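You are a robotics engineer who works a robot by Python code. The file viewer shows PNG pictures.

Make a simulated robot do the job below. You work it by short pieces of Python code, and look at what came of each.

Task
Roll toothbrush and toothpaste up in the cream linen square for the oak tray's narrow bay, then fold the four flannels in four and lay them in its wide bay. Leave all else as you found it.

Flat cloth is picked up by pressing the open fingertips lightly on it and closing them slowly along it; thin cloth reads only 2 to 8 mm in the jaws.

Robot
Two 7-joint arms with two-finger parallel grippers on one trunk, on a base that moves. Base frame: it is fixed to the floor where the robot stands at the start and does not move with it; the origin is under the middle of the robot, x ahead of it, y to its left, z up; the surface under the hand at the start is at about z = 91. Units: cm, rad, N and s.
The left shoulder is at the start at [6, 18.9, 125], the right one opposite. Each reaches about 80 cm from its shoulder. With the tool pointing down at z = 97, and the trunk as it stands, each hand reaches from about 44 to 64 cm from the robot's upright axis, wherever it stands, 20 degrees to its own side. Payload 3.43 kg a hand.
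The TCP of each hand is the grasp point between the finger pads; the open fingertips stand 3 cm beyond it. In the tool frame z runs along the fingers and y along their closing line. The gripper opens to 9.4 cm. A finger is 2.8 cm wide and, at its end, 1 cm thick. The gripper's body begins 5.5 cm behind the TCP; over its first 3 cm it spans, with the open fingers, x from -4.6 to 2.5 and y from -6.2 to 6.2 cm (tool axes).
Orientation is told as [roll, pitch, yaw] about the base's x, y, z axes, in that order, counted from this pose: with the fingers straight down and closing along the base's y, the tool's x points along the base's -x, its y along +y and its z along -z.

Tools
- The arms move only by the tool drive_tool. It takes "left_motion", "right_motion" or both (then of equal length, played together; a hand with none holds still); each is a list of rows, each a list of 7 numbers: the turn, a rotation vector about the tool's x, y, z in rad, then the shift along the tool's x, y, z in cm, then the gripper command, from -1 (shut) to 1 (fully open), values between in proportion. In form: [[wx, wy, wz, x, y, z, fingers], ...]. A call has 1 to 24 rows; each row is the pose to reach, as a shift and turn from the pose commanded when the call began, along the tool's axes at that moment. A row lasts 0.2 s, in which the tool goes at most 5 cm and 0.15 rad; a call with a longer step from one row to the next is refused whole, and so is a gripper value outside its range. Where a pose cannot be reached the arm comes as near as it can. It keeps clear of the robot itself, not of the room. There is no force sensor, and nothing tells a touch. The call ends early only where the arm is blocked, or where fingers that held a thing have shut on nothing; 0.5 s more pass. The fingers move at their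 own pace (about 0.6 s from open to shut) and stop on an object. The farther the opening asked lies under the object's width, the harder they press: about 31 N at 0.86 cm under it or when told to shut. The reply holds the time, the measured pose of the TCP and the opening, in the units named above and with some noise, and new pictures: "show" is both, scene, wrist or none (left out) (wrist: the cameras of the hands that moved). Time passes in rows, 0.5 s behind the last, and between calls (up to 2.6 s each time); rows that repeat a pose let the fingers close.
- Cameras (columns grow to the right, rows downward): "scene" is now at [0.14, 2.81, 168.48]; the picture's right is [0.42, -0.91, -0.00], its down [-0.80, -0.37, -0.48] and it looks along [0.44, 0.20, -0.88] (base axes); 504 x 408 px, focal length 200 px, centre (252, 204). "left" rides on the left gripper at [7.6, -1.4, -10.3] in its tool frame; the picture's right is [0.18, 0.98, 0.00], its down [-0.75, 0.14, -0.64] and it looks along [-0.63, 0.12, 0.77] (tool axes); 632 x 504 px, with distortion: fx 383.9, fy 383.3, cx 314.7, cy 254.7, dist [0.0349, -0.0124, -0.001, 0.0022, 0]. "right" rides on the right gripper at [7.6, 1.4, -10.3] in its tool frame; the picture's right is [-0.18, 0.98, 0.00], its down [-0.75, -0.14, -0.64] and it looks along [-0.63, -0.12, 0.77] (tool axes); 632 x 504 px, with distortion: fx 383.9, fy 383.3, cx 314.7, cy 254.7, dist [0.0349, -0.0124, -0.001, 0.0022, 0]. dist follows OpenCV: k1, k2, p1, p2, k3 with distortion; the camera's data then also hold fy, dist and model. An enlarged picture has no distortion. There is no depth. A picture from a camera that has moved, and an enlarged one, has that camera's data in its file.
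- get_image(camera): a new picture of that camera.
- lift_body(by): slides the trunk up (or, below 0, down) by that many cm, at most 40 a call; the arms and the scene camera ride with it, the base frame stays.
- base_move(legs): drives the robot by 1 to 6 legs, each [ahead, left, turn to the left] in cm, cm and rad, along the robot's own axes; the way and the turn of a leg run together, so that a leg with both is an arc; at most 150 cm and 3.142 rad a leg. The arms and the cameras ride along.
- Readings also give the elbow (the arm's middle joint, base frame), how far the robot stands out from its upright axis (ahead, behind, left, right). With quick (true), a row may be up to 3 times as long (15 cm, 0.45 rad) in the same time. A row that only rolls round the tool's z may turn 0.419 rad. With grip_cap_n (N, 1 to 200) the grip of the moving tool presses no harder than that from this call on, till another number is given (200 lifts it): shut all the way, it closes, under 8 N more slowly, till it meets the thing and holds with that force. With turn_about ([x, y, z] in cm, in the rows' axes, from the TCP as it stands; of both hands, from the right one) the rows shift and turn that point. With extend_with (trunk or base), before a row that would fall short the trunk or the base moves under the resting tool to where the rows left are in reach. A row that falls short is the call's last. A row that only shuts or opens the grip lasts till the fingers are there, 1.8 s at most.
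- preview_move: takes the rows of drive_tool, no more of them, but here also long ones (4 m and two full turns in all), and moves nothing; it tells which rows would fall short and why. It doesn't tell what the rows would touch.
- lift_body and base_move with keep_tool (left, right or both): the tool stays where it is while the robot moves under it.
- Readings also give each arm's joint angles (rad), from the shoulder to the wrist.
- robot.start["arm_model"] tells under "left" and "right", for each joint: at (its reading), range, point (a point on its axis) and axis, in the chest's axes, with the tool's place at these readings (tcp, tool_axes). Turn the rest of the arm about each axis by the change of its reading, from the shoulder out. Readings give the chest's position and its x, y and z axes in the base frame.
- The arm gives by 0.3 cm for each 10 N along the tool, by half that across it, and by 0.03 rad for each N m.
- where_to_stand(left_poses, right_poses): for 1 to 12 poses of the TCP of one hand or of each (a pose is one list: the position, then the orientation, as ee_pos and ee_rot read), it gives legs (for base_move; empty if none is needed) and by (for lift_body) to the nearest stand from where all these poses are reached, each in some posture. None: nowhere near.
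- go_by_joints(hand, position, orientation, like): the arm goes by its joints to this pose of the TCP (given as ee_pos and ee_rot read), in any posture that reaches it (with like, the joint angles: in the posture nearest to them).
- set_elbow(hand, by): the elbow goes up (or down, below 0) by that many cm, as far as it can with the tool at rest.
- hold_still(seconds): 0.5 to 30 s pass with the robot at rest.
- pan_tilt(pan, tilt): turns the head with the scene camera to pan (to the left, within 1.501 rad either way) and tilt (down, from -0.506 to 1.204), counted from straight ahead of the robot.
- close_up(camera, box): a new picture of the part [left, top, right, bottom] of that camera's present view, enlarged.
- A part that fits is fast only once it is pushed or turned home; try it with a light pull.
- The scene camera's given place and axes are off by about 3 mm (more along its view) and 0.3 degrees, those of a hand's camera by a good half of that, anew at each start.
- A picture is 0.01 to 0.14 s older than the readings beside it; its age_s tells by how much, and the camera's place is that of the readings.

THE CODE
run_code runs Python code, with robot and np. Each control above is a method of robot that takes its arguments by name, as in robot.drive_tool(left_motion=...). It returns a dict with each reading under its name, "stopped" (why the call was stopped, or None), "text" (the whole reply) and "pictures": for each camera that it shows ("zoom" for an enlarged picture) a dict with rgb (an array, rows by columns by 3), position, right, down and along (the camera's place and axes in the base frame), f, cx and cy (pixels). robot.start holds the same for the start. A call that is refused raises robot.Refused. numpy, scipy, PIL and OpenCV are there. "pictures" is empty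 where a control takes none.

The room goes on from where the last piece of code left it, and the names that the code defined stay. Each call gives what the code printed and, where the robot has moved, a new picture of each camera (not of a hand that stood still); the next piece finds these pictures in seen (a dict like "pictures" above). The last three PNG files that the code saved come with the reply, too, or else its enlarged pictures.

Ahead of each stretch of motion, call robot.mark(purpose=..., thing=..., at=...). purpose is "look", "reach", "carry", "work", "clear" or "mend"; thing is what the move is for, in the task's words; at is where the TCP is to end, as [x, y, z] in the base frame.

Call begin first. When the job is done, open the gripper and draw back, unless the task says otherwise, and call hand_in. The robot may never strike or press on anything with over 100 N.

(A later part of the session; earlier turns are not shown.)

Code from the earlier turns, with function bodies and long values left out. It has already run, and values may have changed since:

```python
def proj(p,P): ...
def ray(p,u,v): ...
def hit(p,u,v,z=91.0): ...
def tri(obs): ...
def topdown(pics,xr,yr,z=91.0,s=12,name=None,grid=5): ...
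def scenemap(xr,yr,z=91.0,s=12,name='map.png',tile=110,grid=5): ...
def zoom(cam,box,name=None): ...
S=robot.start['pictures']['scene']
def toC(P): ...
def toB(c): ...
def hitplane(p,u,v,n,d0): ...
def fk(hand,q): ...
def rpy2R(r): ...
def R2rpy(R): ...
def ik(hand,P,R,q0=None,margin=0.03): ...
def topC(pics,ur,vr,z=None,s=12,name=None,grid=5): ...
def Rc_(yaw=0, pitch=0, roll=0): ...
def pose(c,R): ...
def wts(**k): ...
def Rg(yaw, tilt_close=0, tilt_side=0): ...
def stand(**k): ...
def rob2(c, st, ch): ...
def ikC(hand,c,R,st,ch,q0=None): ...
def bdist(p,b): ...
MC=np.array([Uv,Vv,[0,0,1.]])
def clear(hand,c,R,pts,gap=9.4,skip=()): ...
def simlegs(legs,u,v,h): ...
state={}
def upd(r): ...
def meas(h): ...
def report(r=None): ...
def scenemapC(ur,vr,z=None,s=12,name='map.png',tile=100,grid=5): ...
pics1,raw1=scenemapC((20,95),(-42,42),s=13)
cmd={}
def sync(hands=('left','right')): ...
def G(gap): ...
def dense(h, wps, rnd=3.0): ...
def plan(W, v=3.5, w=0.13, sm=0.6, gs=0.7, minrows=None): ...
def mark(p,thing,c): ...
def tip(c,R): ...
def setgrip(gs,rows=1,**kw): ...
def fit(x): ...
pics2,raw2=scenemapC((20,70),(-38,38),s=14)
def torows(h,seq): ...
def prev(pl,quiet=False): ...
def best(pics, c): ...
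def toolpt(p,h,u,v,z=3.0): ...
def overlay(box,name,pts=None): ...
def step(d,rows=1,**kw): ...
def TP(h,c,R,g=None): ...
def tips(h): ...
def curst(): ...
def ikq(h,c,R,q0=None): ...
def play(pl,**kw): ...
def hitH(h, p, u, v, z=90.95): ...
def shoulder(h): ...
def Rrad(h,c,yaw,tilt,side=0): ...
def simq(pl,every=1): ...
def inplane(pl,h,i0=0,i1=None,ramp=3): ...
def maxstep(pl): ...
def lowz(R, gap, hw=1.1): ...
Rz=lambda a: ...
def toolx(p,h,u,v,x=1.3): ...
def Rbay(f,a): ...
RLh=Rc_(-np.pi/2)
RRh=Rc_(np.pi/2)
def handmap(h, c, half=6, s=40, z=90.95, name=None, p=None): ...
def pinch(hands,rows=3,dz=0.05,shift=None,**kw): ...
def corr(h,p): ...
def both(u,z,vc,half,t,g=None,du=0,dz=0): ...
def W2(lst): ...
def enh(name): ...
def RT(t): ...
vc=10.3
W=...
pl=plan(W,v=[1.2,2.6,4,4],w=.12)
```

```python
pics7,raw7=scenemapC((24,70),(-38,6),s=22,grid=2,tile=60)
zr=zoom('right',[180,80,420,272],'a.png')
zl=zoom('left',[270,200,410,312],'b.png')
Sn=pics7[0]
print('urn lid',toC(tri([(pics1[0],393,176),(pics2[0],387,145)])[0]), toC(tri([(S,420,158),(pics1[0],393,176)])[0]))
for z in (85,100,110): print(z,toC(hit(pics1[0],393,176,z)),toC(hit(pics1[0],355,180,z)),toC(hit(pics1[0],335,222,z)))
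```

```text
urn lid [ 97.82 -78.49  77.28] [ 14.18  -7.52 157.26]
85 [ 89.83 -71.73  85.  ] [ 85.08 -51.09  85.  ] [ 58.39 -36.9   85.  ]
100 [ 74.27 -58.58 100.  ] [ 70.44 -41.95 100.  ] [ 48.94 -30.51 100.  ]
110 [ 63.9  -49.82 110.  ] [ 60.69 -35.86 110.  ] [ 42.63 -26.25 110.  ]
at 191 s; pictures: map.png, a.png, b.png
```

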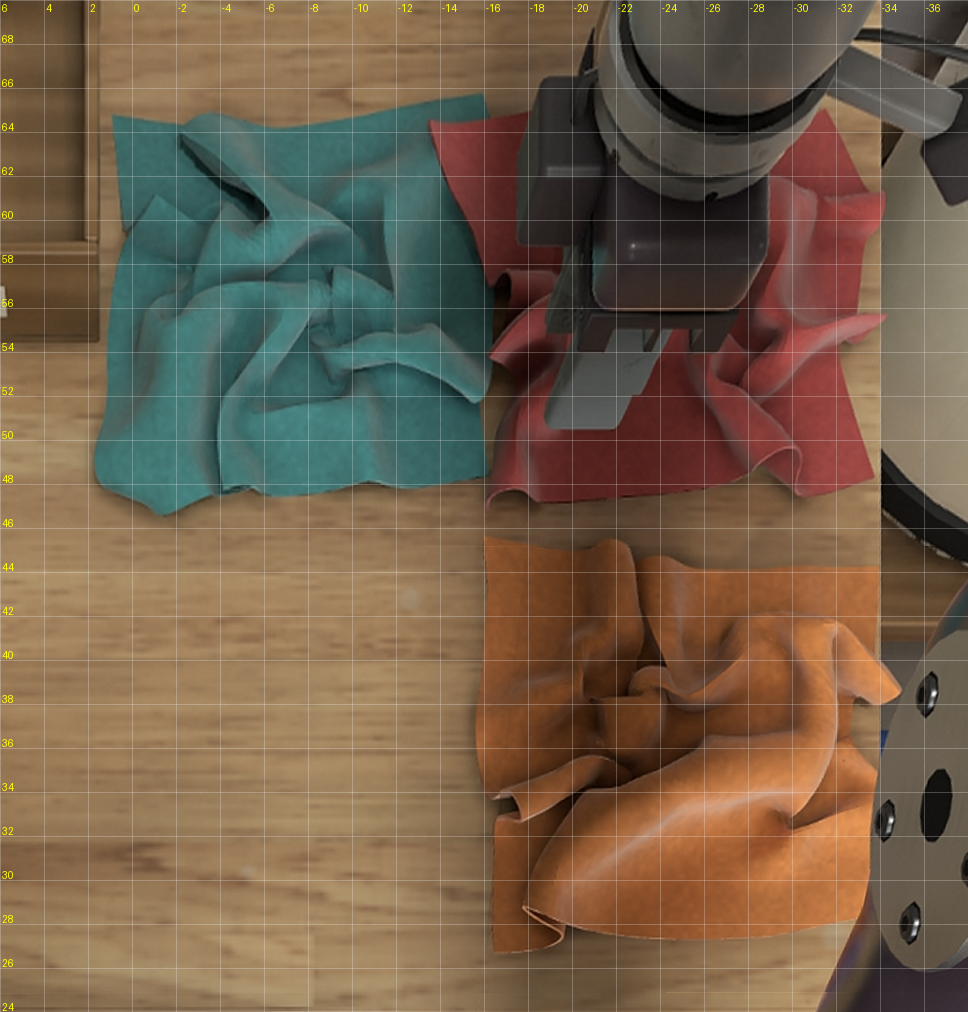

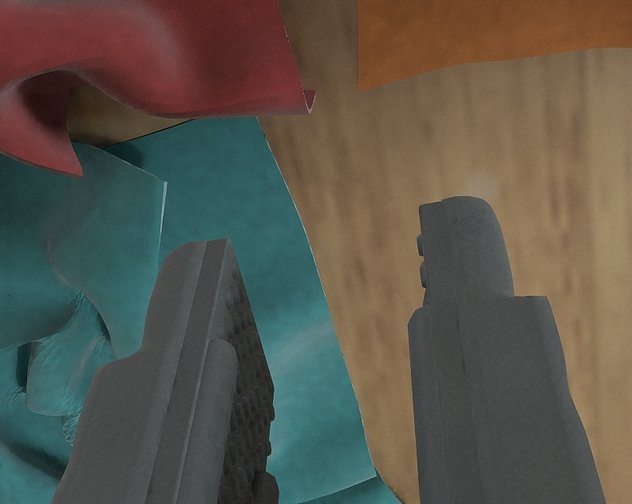

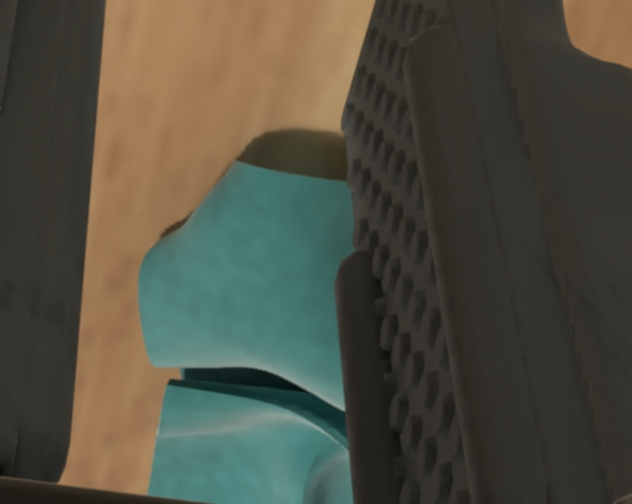

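```python
sync()
W={'left':[TP('left',[44.5,-8,101],RLh,G(2.6)),TP('left',[44.2,-16.5,97],RLh),TP('left',[44.2,-17.5,94.3],RLh)],
   'right':[TP('right',[44.5,-26,101.5],RRh,G(2.6)),TP('right',[43.4,-31.8,97],RRh),TP('right',[43.2,-32.3,94.3],RRh)]}
pl=plan(W,v=[4,3,1.8],w=.13)
mark('reach','orange flannel',TP('right',[43.2,-32.3,90.8],RRh)[0])
if prev(pl,True): r=play(pl)
handmap('left',(44,-17.5),name='a.png');handmap('right',(43,-32),name='b.png');
pics6,raw6=scenemapC((52,88),(-2,32),z=92,s=22,grid=2,tile=60)
```

```text
left 11 rows; err [0.1  0.05 0.08] rot 0.001 gap 2.69 J5,6,7 [0.002, 0.77, -0.787]
right 11 rows; err [ 0.01 -0.    0.  ] rot 0.004 gap 2.59 J5,6,7 [0.0, 0.335, -1.957]
at 194 s; pictures: scene, right, left, a.png, b.png, map.png
```

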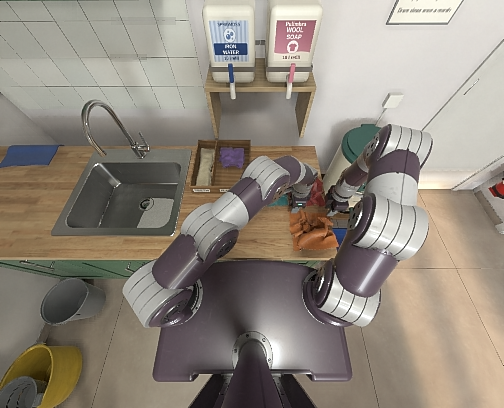

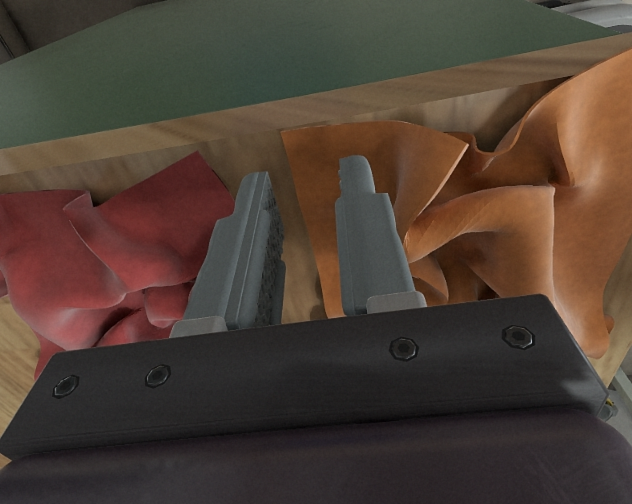

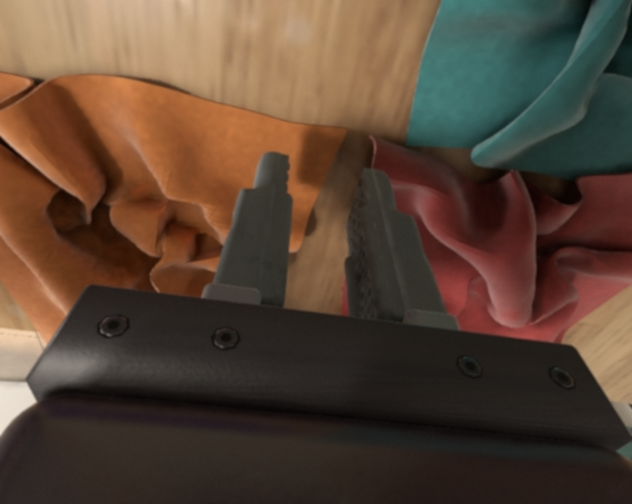

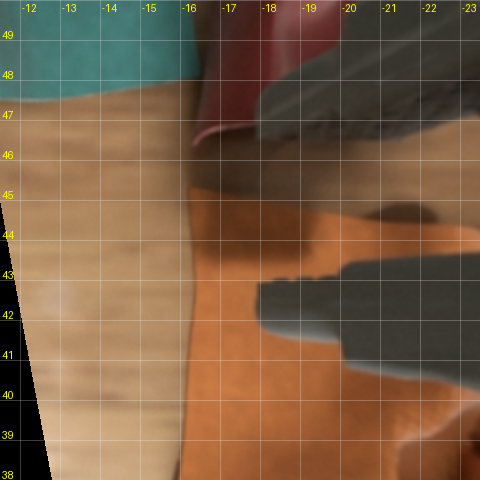

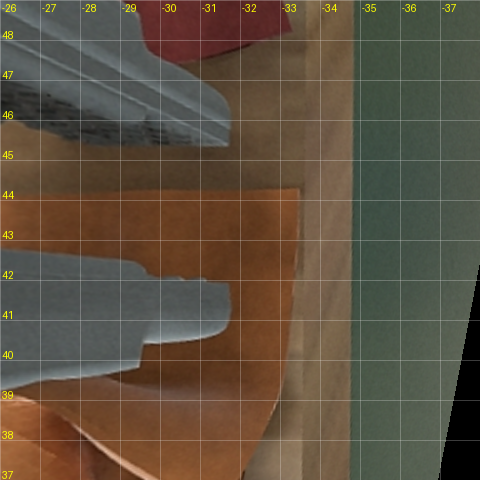

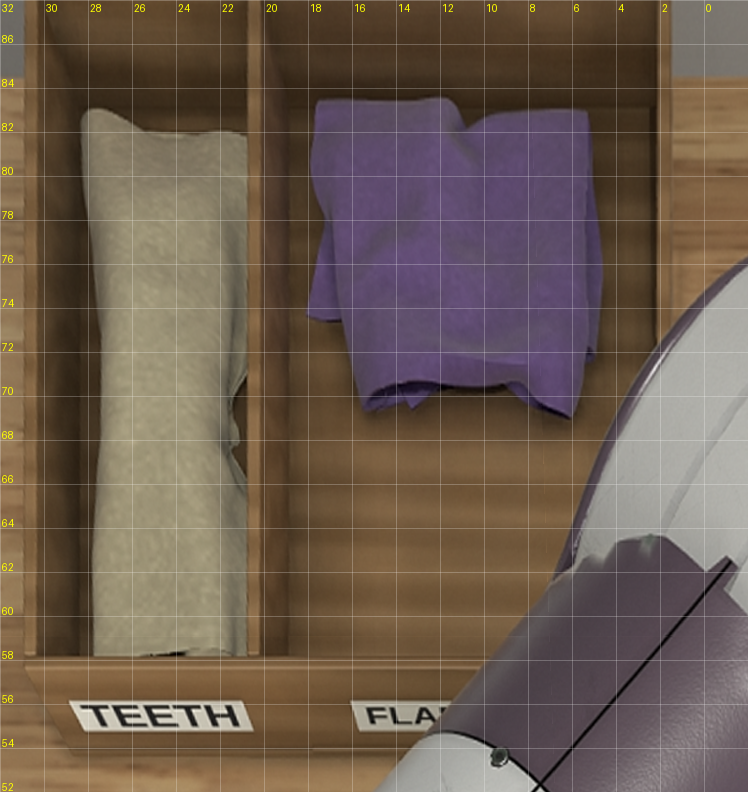

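```python
sync()
pl=plan({'left':[TP('left',[44.2,-17.8,91.8],RLh),TP('left',[44.2,-17.8,90.68],RLh)],'right':[TP('right',[43.3,-32.0,91.8],RRh),TP('right',[43.3,-32.0,90.68],RRh)]},v=[1.4,.6])
r=play(pl)
```

```text
left 5 rows; err [ 0.03 -0.04  0.37] rot 0.007 gap 2.69 J5,6,7 [-0.005, 0.749, -0.773]
right 5 rows; err [0.   0.02 0.18] rot 0.008 gap 2.62 J5,6,7 [-0.002, 0.293, -1.937]
at 195 s; pictures: scene, right, left
```

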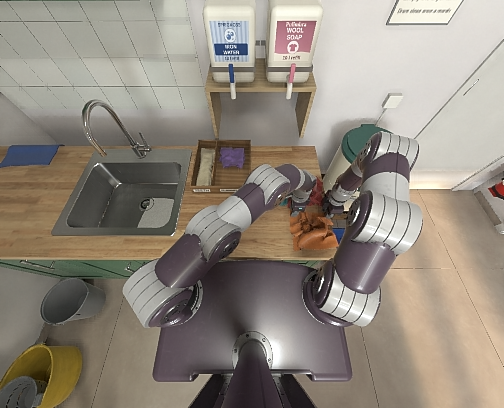

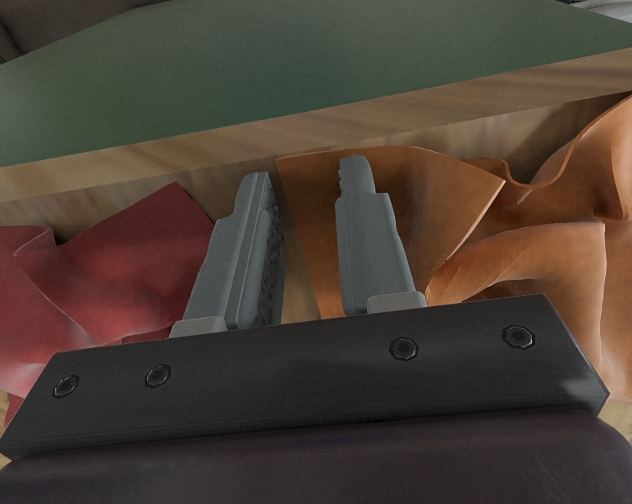

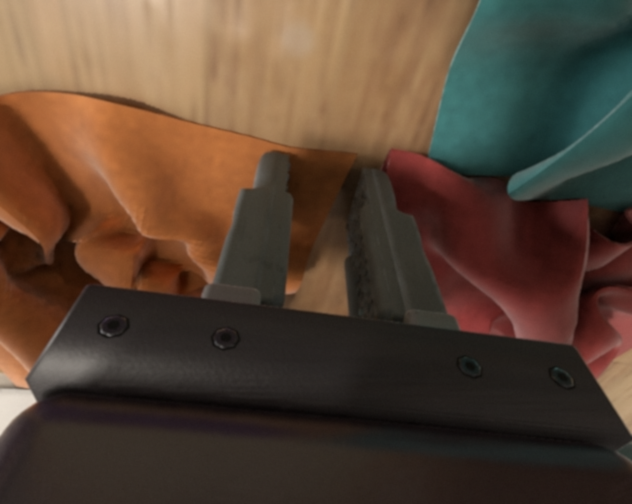

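```python
mark('work','orange flannel',toC(cmd['right'][0]))
r=pinch(['left','right'],dz=0,shift={'left':[-.6,0,.08],'right':[-.6,0,-.05]},grip_cap_n=40)
zl=zoom('left',[200,70,440,262],'a.png');zr=zoom('right',[190,70,430,262],'b.png')
```

```text
left 4 rows; err [ 0.12 -0.09  0.33] rot 0.005 gap 0.42 J5,6,7 [-0.003, 0.731, -0.77]
right 4 rows; err [0.17 0.   0.26] rot 0.004 gap 0.45 J5,6,7 [0.002, 0.267, -1.953]
at 197 s; pictures: scene, right, left, a.png, b.png
```

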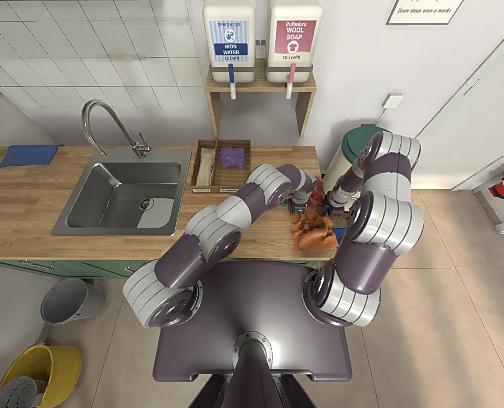

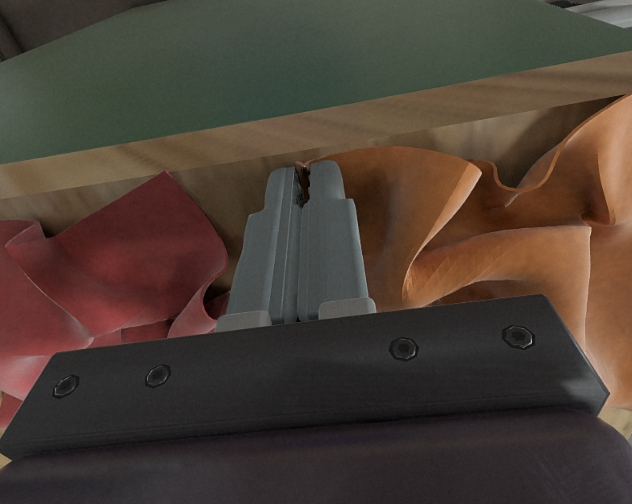

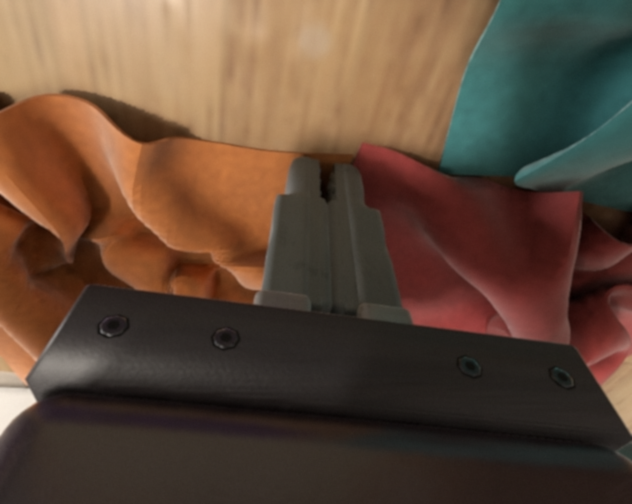

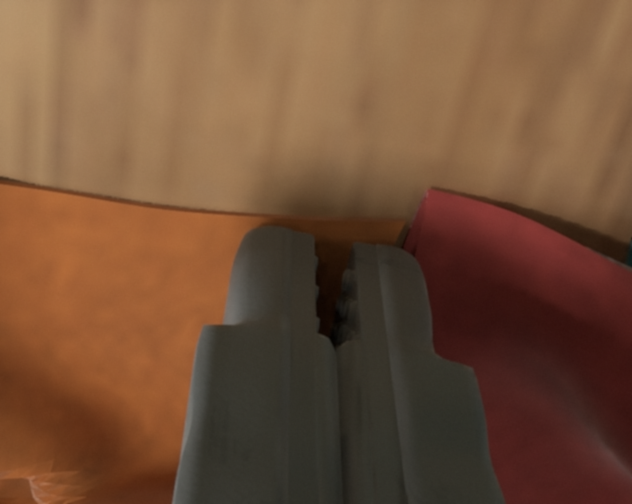

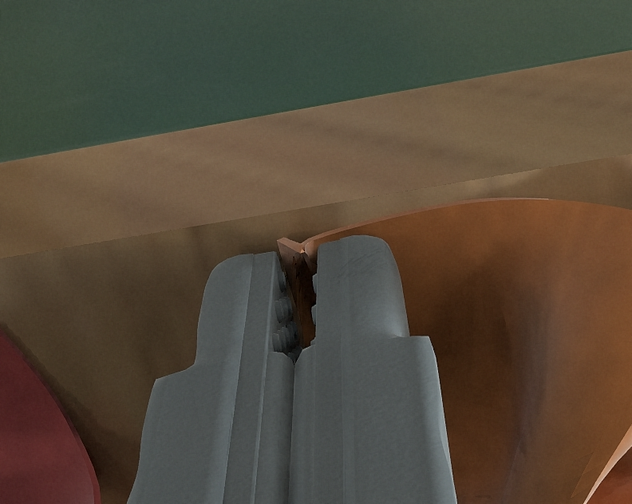

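```python
Rl=Rc_(-np.pi/2,-.055)
print([(MC@Rl@[0,y,0]) for y in(-1.4,1.4)])
mark('mend','orange flannel',TP('left',[44.2,-17.8,90.8],Rl)[0])
pl=plan({'left':[TP('left',[43.7,-17.8,91.7],RLh),TP('left',[44.1,-17.8,91.9],Rl,G(2.9))]},v=.8,gs=.35,sm=.3)
r=play(pl)
handmap('left',(44,-17.5),name='a.png');print(state['right_finger_gap'])
```

```text
[array([-1.4 , -0.  ,  0.08]), array([ 1.4 ,  0.  , -0.08])]
left 4 rows; err [-0.01  0.   -0.03] rot 0.002 gap 2.94 J5,6,7 [0.049, 0.836, -0.829]
0.45
at 198 s; pictures: scene, left, a.png
```

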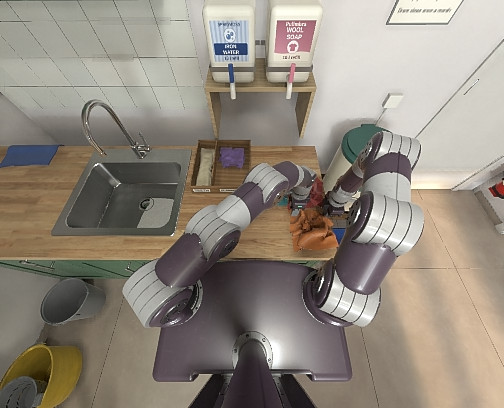

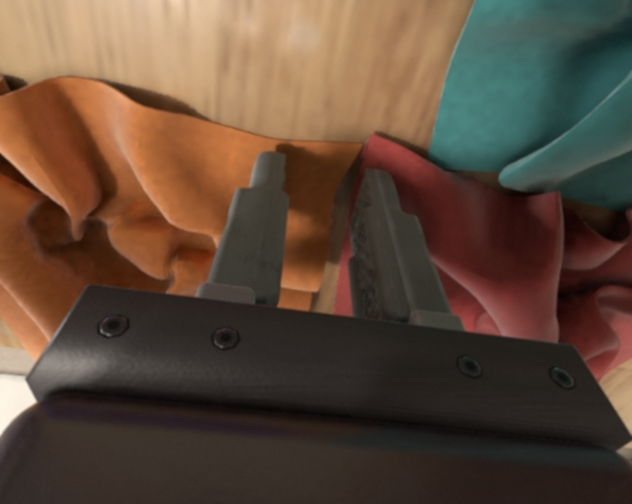

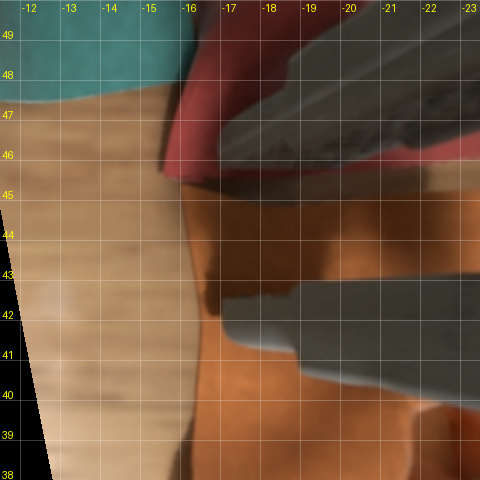

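```python
Ra=Rc_(-np.pi/2,.25)
za=90.98+2.0*np.sin(.25)
pl=plan({'left':[TP('left',[44.1,-17.9,92.3],Ra),TP('left',[44.1,-17.9,za-.15],Ra),TP('left',[42.0,-17.9,za-.15],Ra),TP('left',[42.0,-17.9,91.0],Rc_(-np.pi/2,.07)),TP('left',[42.0,-17.9,90.78],Rl)]},v=[1,.5,.8,.5,.5],w=.1,sm=.3)
r=play(pl)
handmap('left',(43,-17.5),name='a.png');
```

```text
left 12 rows; err [0.02 0.01 0.22] rot 0.006 gap 2.94 J5,6,7 [0.056, 0.757, -0.805]
at 201 s; pictures: scene, left, a.png
```

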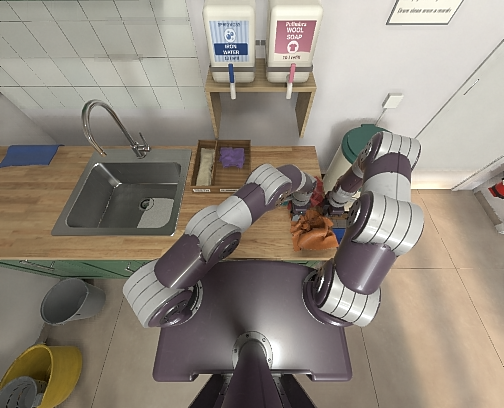

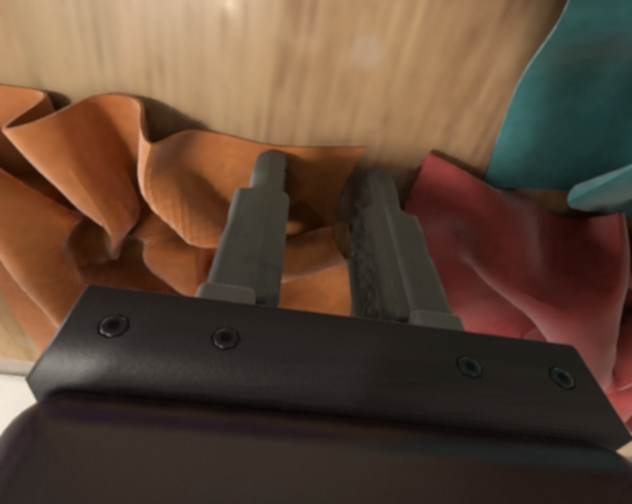

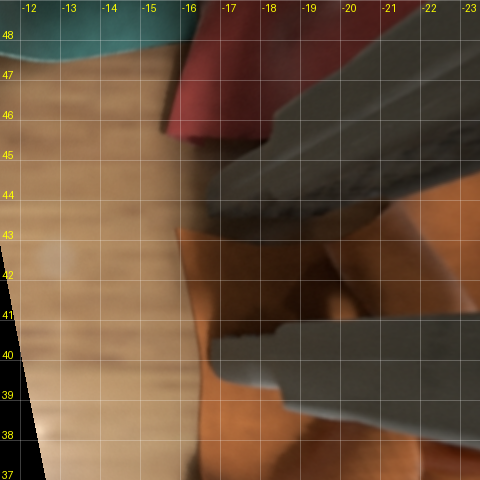

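```python
mark('work','orange flannel',toC(cmd['left'][0]))
r=pinch(['left'],dz=0,shift={'left':[-.8,0,-.05]})
zl=zoom('left',[200,70,440,262],'a.png')
```

```text
left 4 rows; err [ 0.14 -0.08  0.26] rot 0.007 gap 0.26 J5,6,7 [0.056, 0.737, -0.794]
at 202 s; pictures: scene, left, a.png
```

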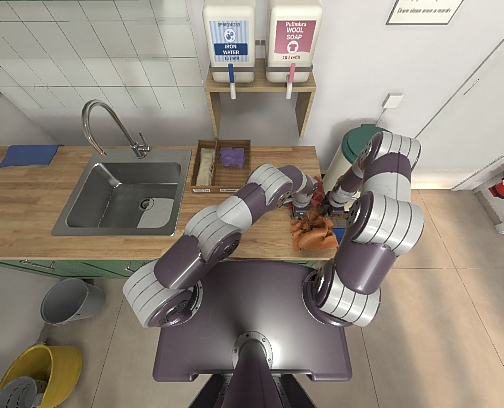

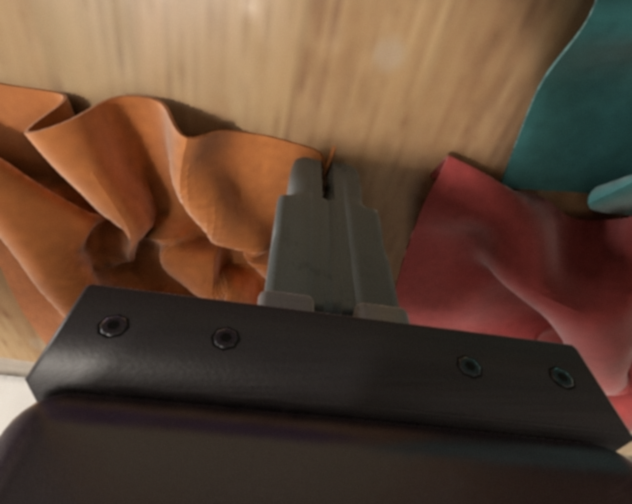

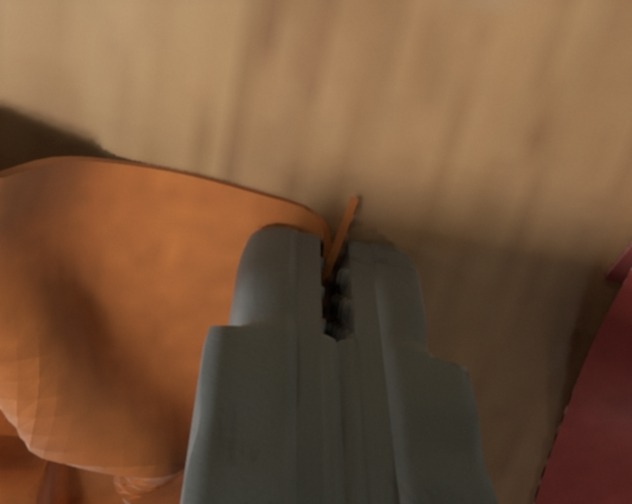

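```python
mark('work','orange flannel',[38,0,119.5])
W={'left':[TP('left',[41,-17.3,94],RLh),TP('left',[38.5,-13,105],RLh),TP('left',[37,-5,115],Rrad('left',[37,-5],-np.pi/2,.12)),both(37.5,117,9,9.9,.1)['left']],
   'right':[TP('right',[42,-32,94],RRh),TP('right',[38.8,-30.3,105],RRh),TP('right',[37,-24,115],Rrad('right',[37,-24],np.pi/2,.05)),both(37.5,117,9,9.9,.1)['right']]}
pl=plan(W,v=[1.5,2.8,2.8,2.8],w=.1);inplane(pl,'right');inplane(pl,'left',4)
if prev(pl,True): r=play(pl)
zc=zoom('scene',[175,155,285,244],'z0.png')
```

```text
left 21 rows; err [-0.13 -0.01 -0.12] rot 0.004 gap 0.26 J5,6,7 [0.005, 0.634, -1.55]
right 21 rows; err [ 0.11  0.15 -0.08] rot 0.007 gap 0.19 J5,6,7 [-0.005, 0.723, -1.037]
at 207 s; pictures: scene, right, left, z0.png
```

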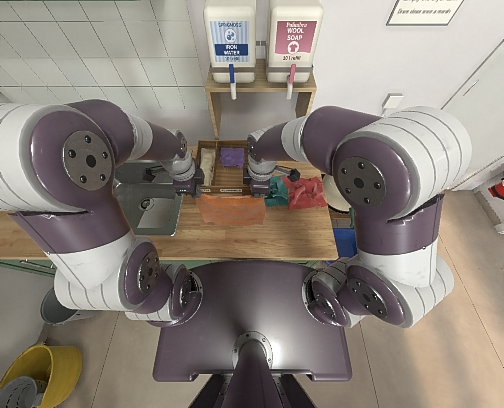

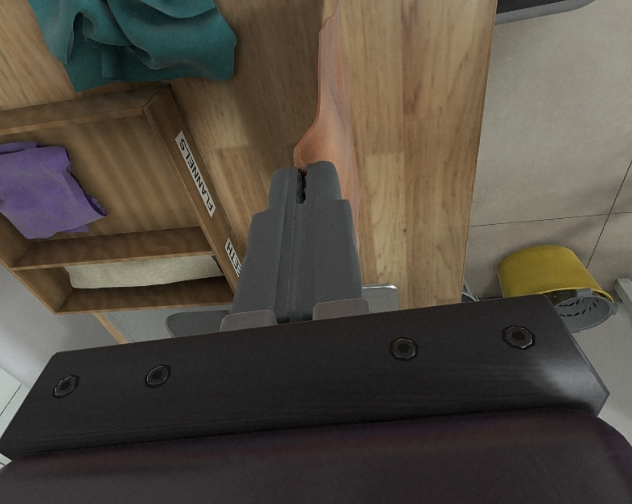

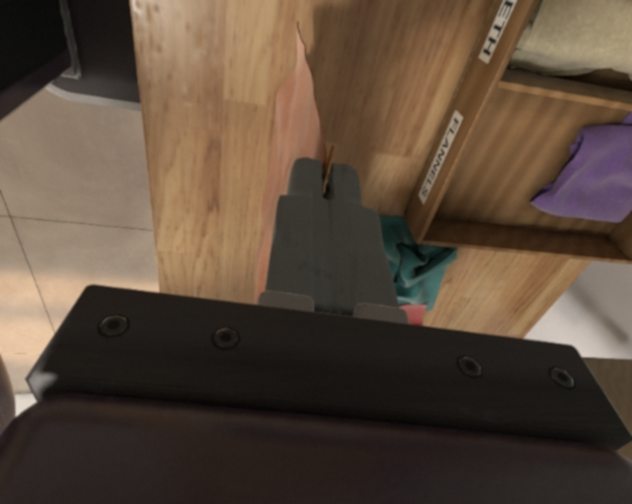

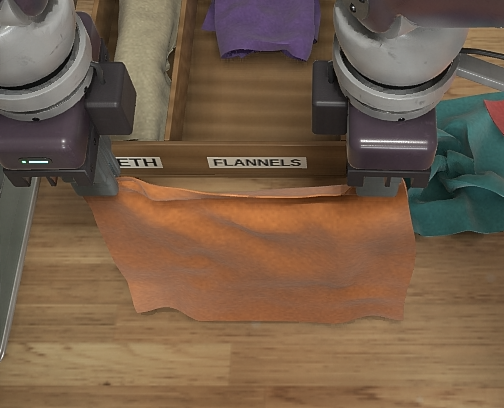

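```python
hf=10.15
W=W2([both(36.5,116,14.5,hf,.1),both(37.5,114,15,hf,.1),both(41.5,111.5,15,hf,.08),both(46.3,107.5,15,hf,.05),both(51.3,102.4,15,hf,0.02)])
pl=plan(W,v=[2,1.3,1.8,2,2],w=.1)
mark('work','orange flannel',W['right'][-1][0])
if prev(pl,True): r=play(pl)
pics5,raw5=scenemapC((30,62),(-3,33),s=22,grid=2,tile=70)
```

```text
left 16 rows; err [-0.08  0.05 -0.17] rot 0.003 gap 0.26 J5,6,7 [0.0, 0.59, -1.693]
right 16 rows; err [ 0.15 -0.03 -0.05] rot 0.007 gap 0.19 J5,6,7 [-0.003, 0.759, -1.075]
at 212 s; pictures: scene, right, left, map.png
```

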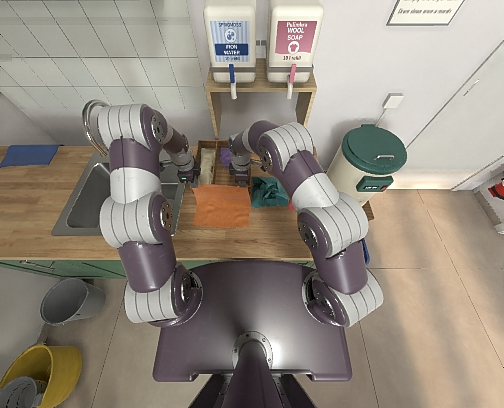

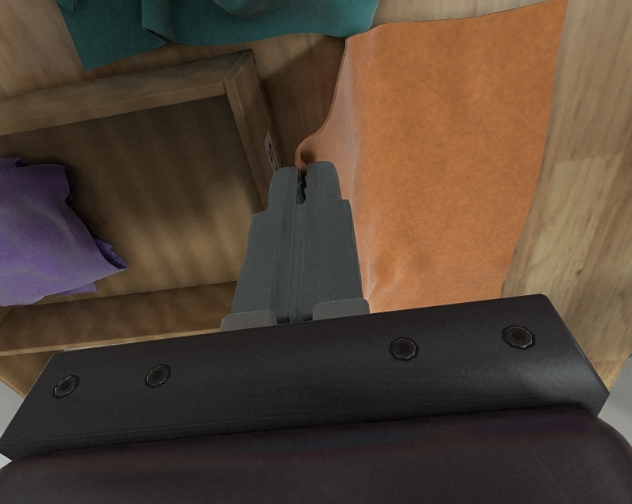

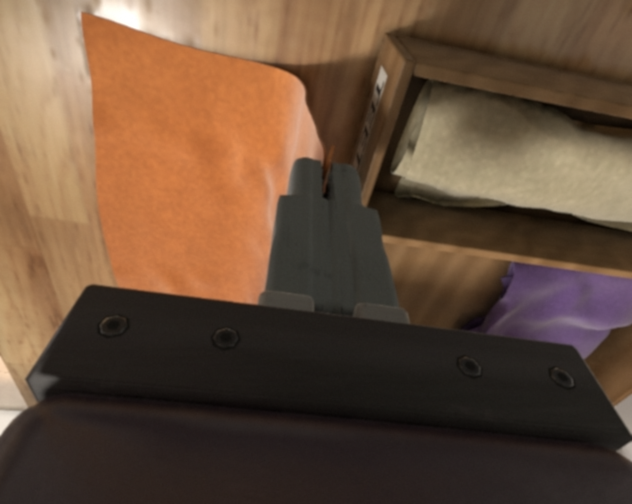

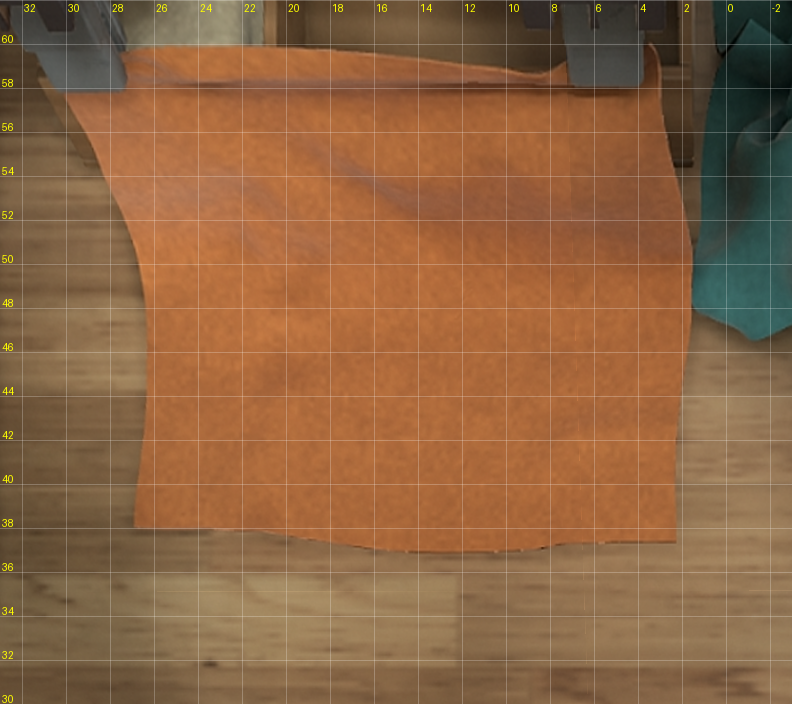

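```python
hf=10.25
W=W2([both(47.5,100.6,14.9,hf,.12,du=.1),both(42.5,96.8,14.8,hf,.35,du=.25),both(39.4,93,14.7,hf,.55,du=.3),both(38.75,92.2,14.7,hf,.55,du=.3)])
pl=plan(W,v=[1.7,1.7,1.3,.7],w=.08)
inplane(pl,'left');inplane(pl,'right')
mark('work','orange flannel',W['right'][-1][0])
if prev(pl,True): r=play(pl)
pics5,raw5=scenemapC((30,62),(-3,33),s=22,grid=2,tile=70)
```

```text
left 14 rows; err [-0.13  0.03 -0.21] rot 0.006 gap 0.26 J5,6,7 [0.0, -0.888, -1.73]
right 14 rows; err [ 0.16  0.02 -0.07] rot 0.003 gap 0.16 J5,6,7 [-0.002, -0.621, -0.932]
at 215 s; pictures: scene, right, left, map.png
```

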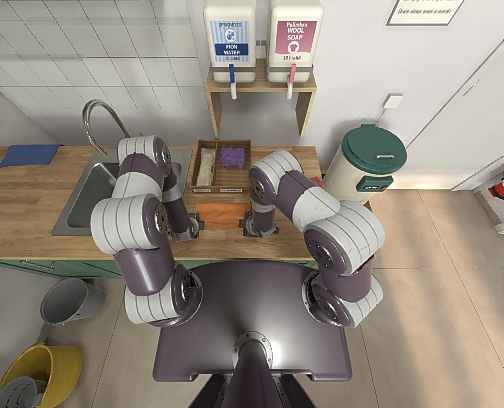

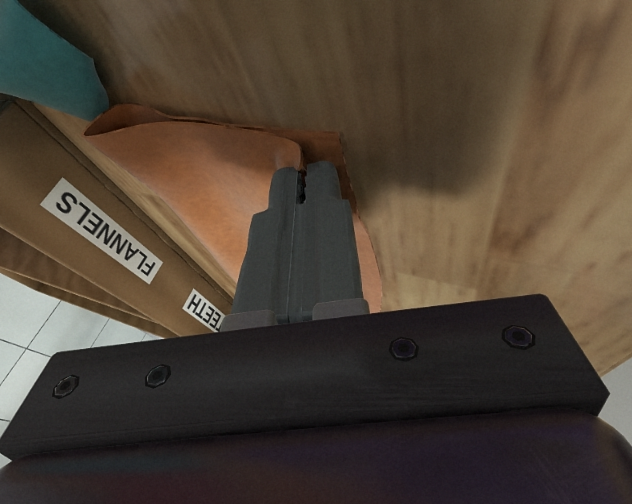

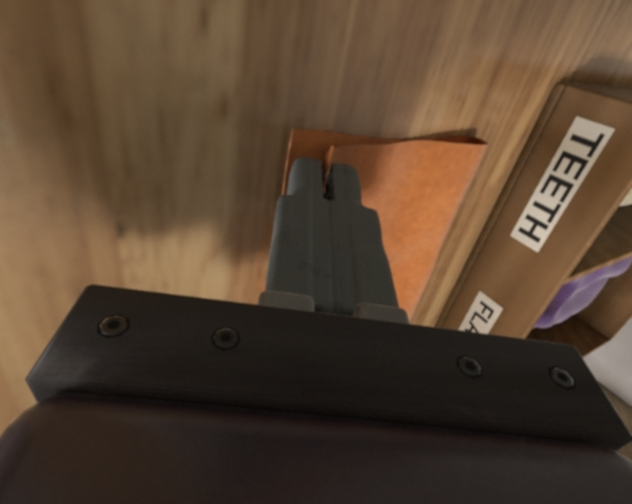

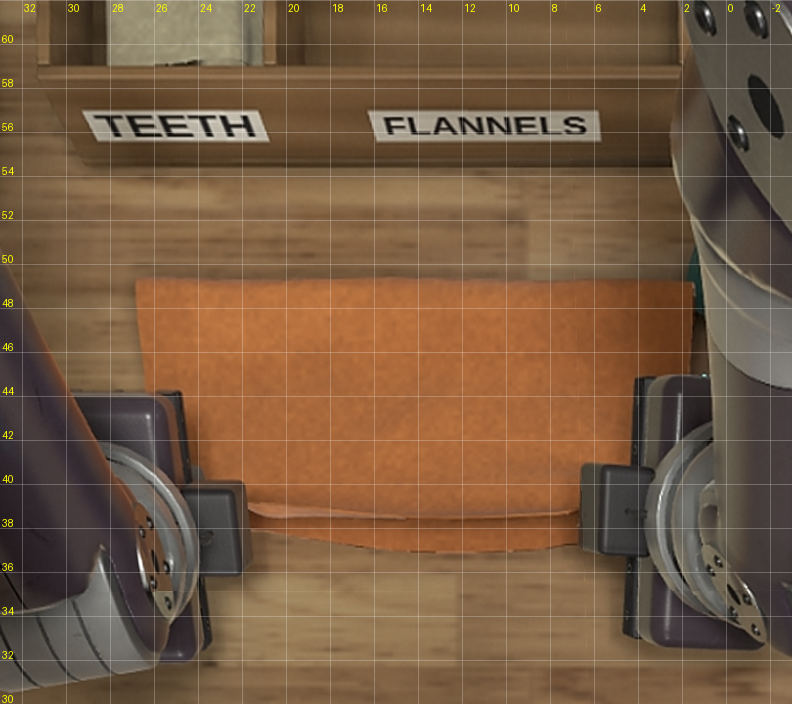

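```python
mark('clear','orange flannel',[41,-17,106])
r=setgrip({'left':G(1.6),'right':G(1.6)})
a=both(36.2,92.5,14.7,hf,.55,du=.3);b=both(36.2,96.5,14.7,11.5,.38,g=G(2.5))
W={'left':[a['left'],b['left'],TP('left',[40.5,29,99.5],Rrad('left',[40.5,29],-1.0,.08),G(2.8)),TP('left',[43.4,29,97.5],Rrad('left',[43.4,29],-.25,0),G(2.8))],
   'right':[a['right'],b['right'],TP('right',[38.5,-8,101],Rrad('right',[38.5,-8],np.pi/2,.1)),TP('right',[42,-24,103],RRh,G(2.6))]}
pl=plan(W,v=[1.2,2.8,3.8,3.8],w=.13);inplane(pl,'left');inplane(pl,'right')
if prev(pl,True): r=play(pl)
pics5,raw5=scenemapC((30,62),(-3,33),s=22,grid=2,tile=70)
```

```text
left 1 rows; err [-0.12 -0.   -0.19] rot 0.006 gap 1.54 J5,6,7 [-0.002, -0.887, -1.73]
right 1 rows; err [ 0.15 -0.02 -0.05] rot 0.004 gap 1.57 J5,6,7 [-0.003, -0.618, -0.932]
left 16 rows; err [-0.09 -0.04 -0.15] rot 0.003 gap 2.85 J5,6,7 [0.003, 0.337, -0.506]
right 16 rows; err [ 0.05 -0.06  0.07] rot 0.004 gap 2.56 J5,6,7 [0.0, 0.414, -1.744]
at 219 s; pictures: scene, right, left, map.png
```

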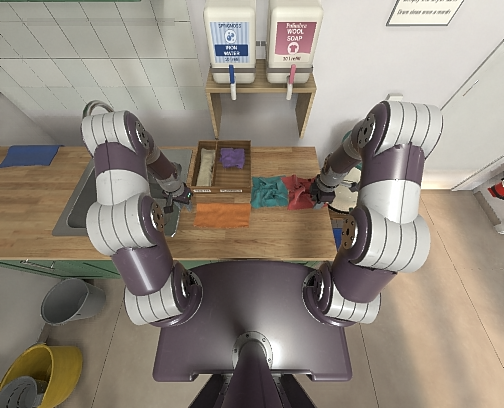

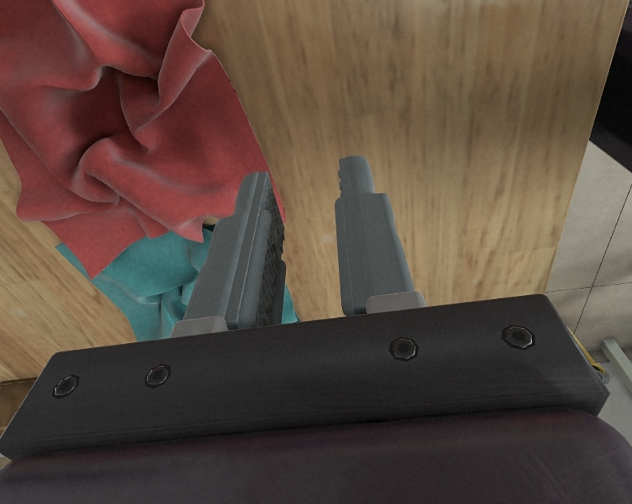

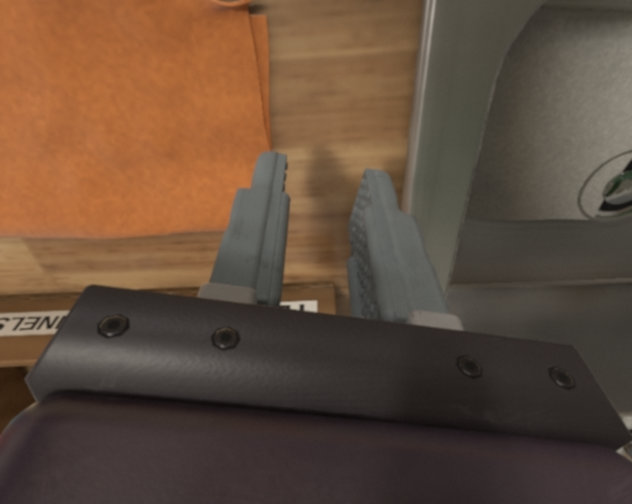

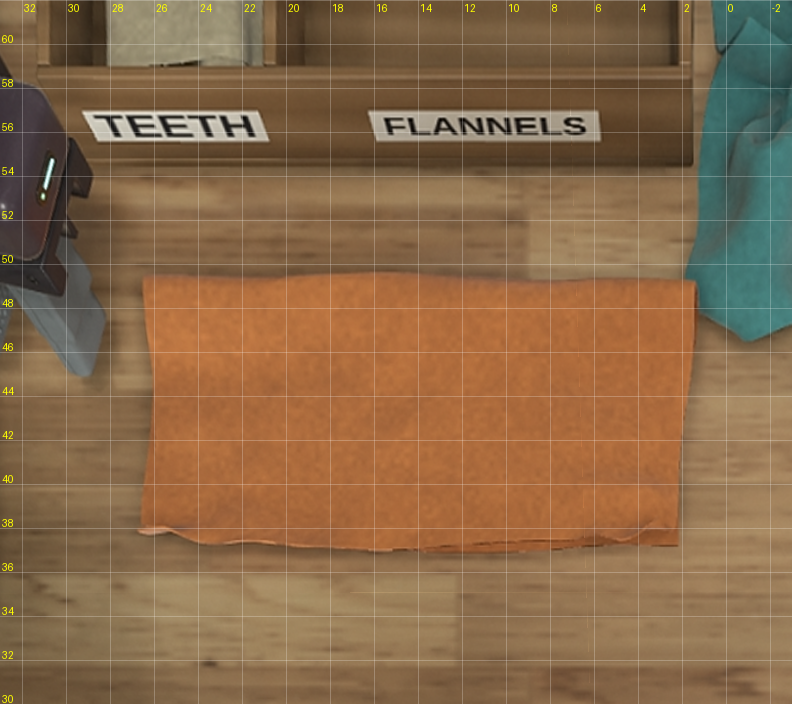

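```python
sync(['left'])
R2=Rc_(0,0,-.06)
W={'left':[TP('left',[43.3,25.6,94.8],R2,G(2.7)),TP('left',[43.3,25.1,93.2],R2)]}
pl=plan(W,v=[2.5,1.6],w=.12)
mark('reach','orange flannel',TP('left',[43.3,25,90.8],R2)[0])
r=play(pl)
handmap('left',(43,25),half=7,name='b.png');
```

```text
left 5 rows; err [-0.02  0.01 -0.02] rot 0.008 gap 2.85 J5,6,7 [0.257, 0.255, -0.433]
at 220 s; pictures: scene, left, b.png
```

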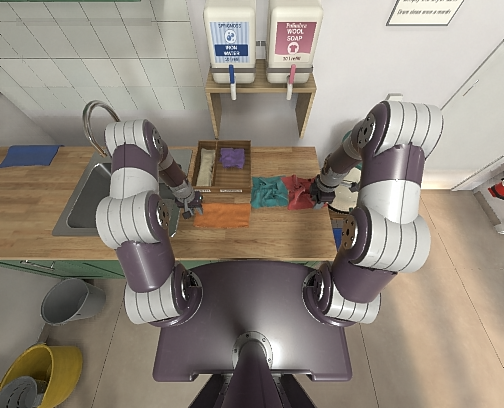

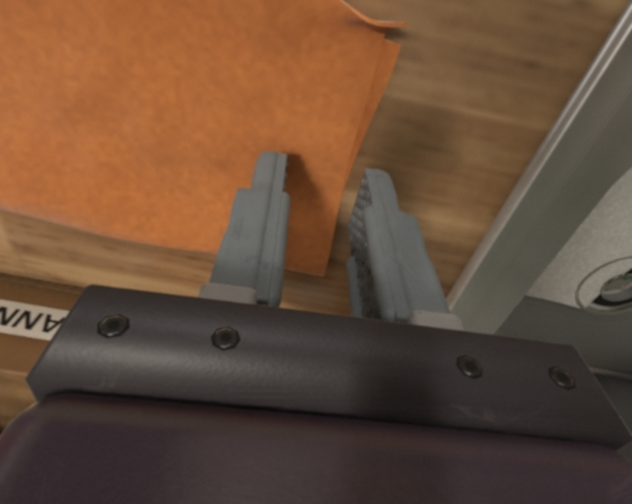

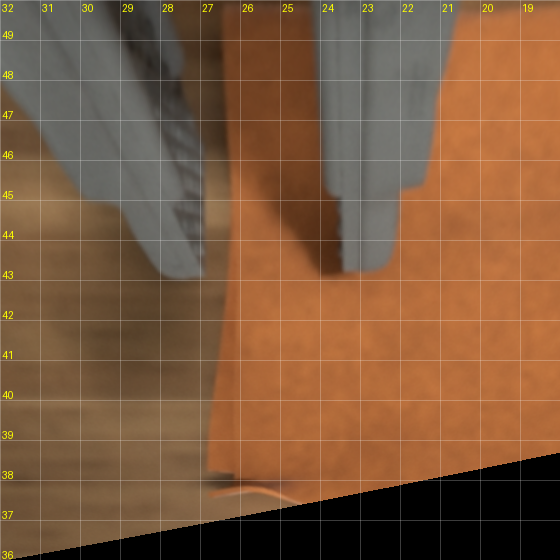

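```python
r=play(plan({'left':[TP('left',[43.55,25.2,91.8],R2),TP('left',[43.55,25.2,90.76],R2)]},v=[1.2,.6]))
mark('work','orange flannel',TP('left',[43.55,24,90.8],R2)[0])
r=pinch(['left'],rows=4,dz=0,shift={'left':[0,-1.25,0]},grip_cap_n=40)
zl=zoom('left',[200,30,460,238],'a.png');enh('a.png')
```

```text
left 5 rows; err [-0.04  0.03  0.2 ] rot 0.009 gap 2.85 J5,6,7 [0.283, 0.229, -0.463]
left 5 rows; err [0.08 0.03 0.23] rot 0.007 gap 0.64 J5,6,7 [0.258, 0.23, -0.4]
at 223 s; pictures: scene, left, a.png
```

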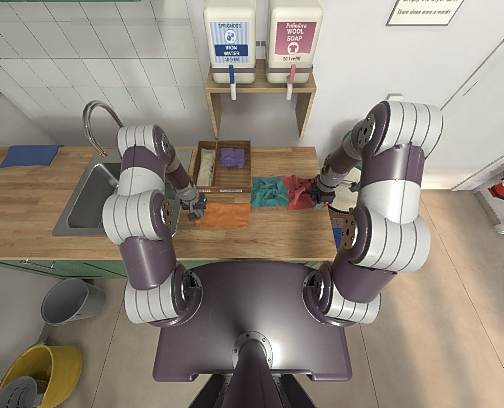

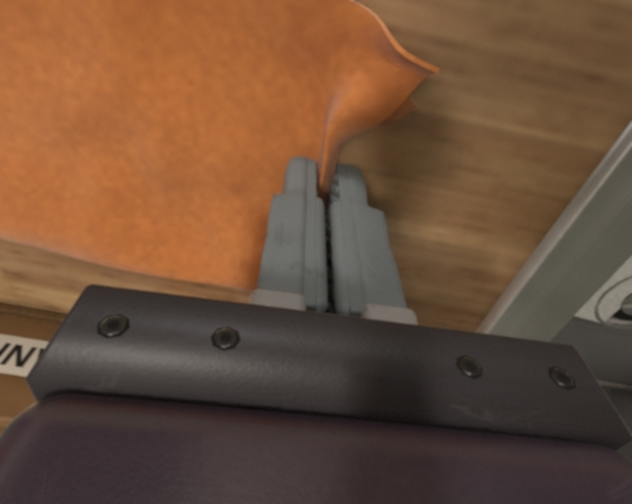

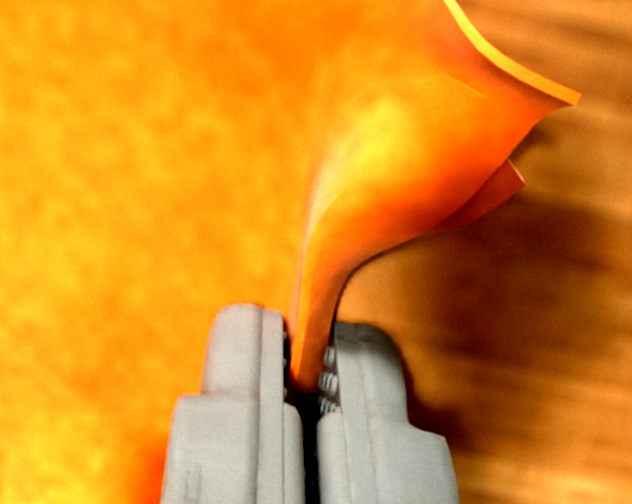

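```python
def RU(t): return Rc_(np.pi/2,t)
mark('carry','orange flannel',[56,10.5,120])
W={'left':[TP('left',[43.55,23.4,94],Rc_(0)),TP('left',[43.5,19,105],Rc_(0)),TP('left',[44,14,114.5],Rrad('left',[44,14],.25,.05)),TP('left',[48,11.5,120.5],Rrad('left',[48,11.5],1.1,.3)),TP('left',[54,10.5,121.7],RU(.48)),TP('left',[58.6,10.5,121],RU(.55))]}
pl=plan(W,v=[1.5,3,3,2.5,2,1.4],w=.13)
if prev(pl): r=play(pl)
zc=zoom('scene',[190,115,280,188],'z0.png')
```

```text
25 rows: every row is in reach
left 25 rows; err [0.   0.06 0.01] rot 0.004 gap 0.45 J5,6,7 [-0.312, 0.408, 2.056]
at 229 s; pictures: scene, left, z0.png
```

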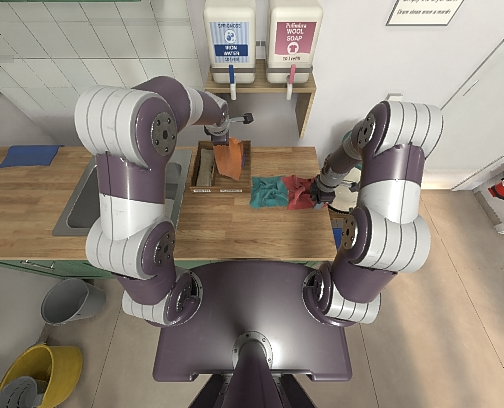

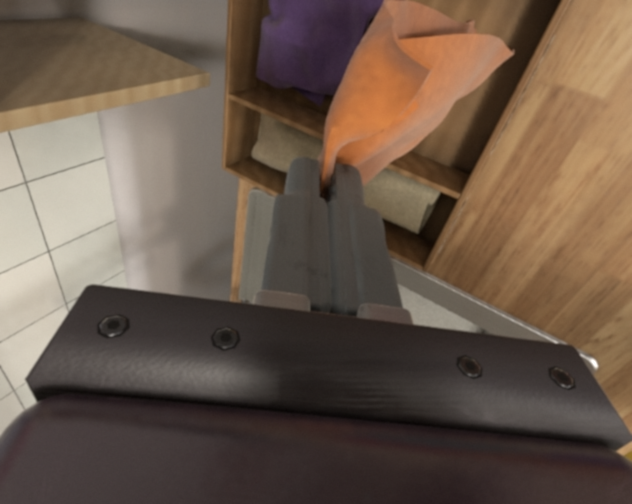

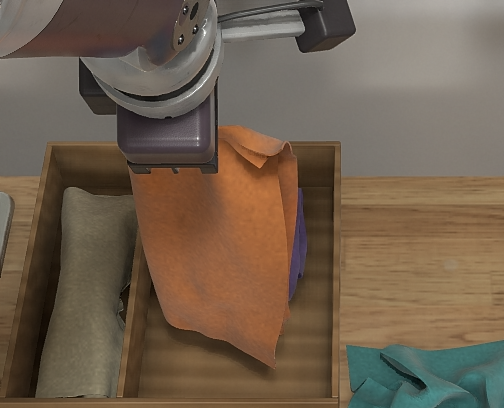

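```python
Lp=corr('left',seen['left'])
X,e=tri([(zc,275,369),(Lp,513,54)]);print(toC(X),e)
for z in (97.5,99): print(z,toC(hit(zc,167,322,z)),toC(hit(zc,225,341,z)),toC(hit(Lp,473,22,z)))
print(tips('left'))
```

```text
[56.24  6.87 98.9 ] [array([-3.4, -0.5]), array([ 2.4, -4.1])]
97.5 [62.06 15.91 97.5 ] [60.08 10.95 97.5 ] [60.07  6.09 97.5 ]
99 [60.86 15.61 99.  ] [58.92 10.74 99.  ] [59.78  5.95 99.  ]
[ 58.6   10.57 121.01]
at 229 s; pictures: none, as the robot has not moved
```

```python
def RUy(t,y): return Rz(y)@RU(t)
vc=10.2
W={'left':[TP('left',[57.7,vc,119.5],RUy(.5,.25)),TP('left',[57.6,vc,113.7],RUy(.42,.28)),TP('left',[61.5,vc,111.7],RUy(.45,.15)),TP('left',[66.5,vc,107.6],RU(.5)),TP('left',[71.2,vc,103],RU(.55))]}
pl=plan(W,v=[1.2,1.6,1.6,1.8,1.8],w=.08)
mark('carry','orange flannel',W['left'][-1][0])
if prev(pl): r=play(pl)
pics6,raw6=scenemapC((52,88),(-2,32),z=91.5,s=22,grid=2,tile=60)
```

```text
18 rows: every row is in reach
left 18 rows; err [-0.01  0.08  0.19] rot 0.007 gap 0.42 J5,6,7 [-0.295, 0.319, 2.009]
at 234 s; pictures: scene, left, map.png
```

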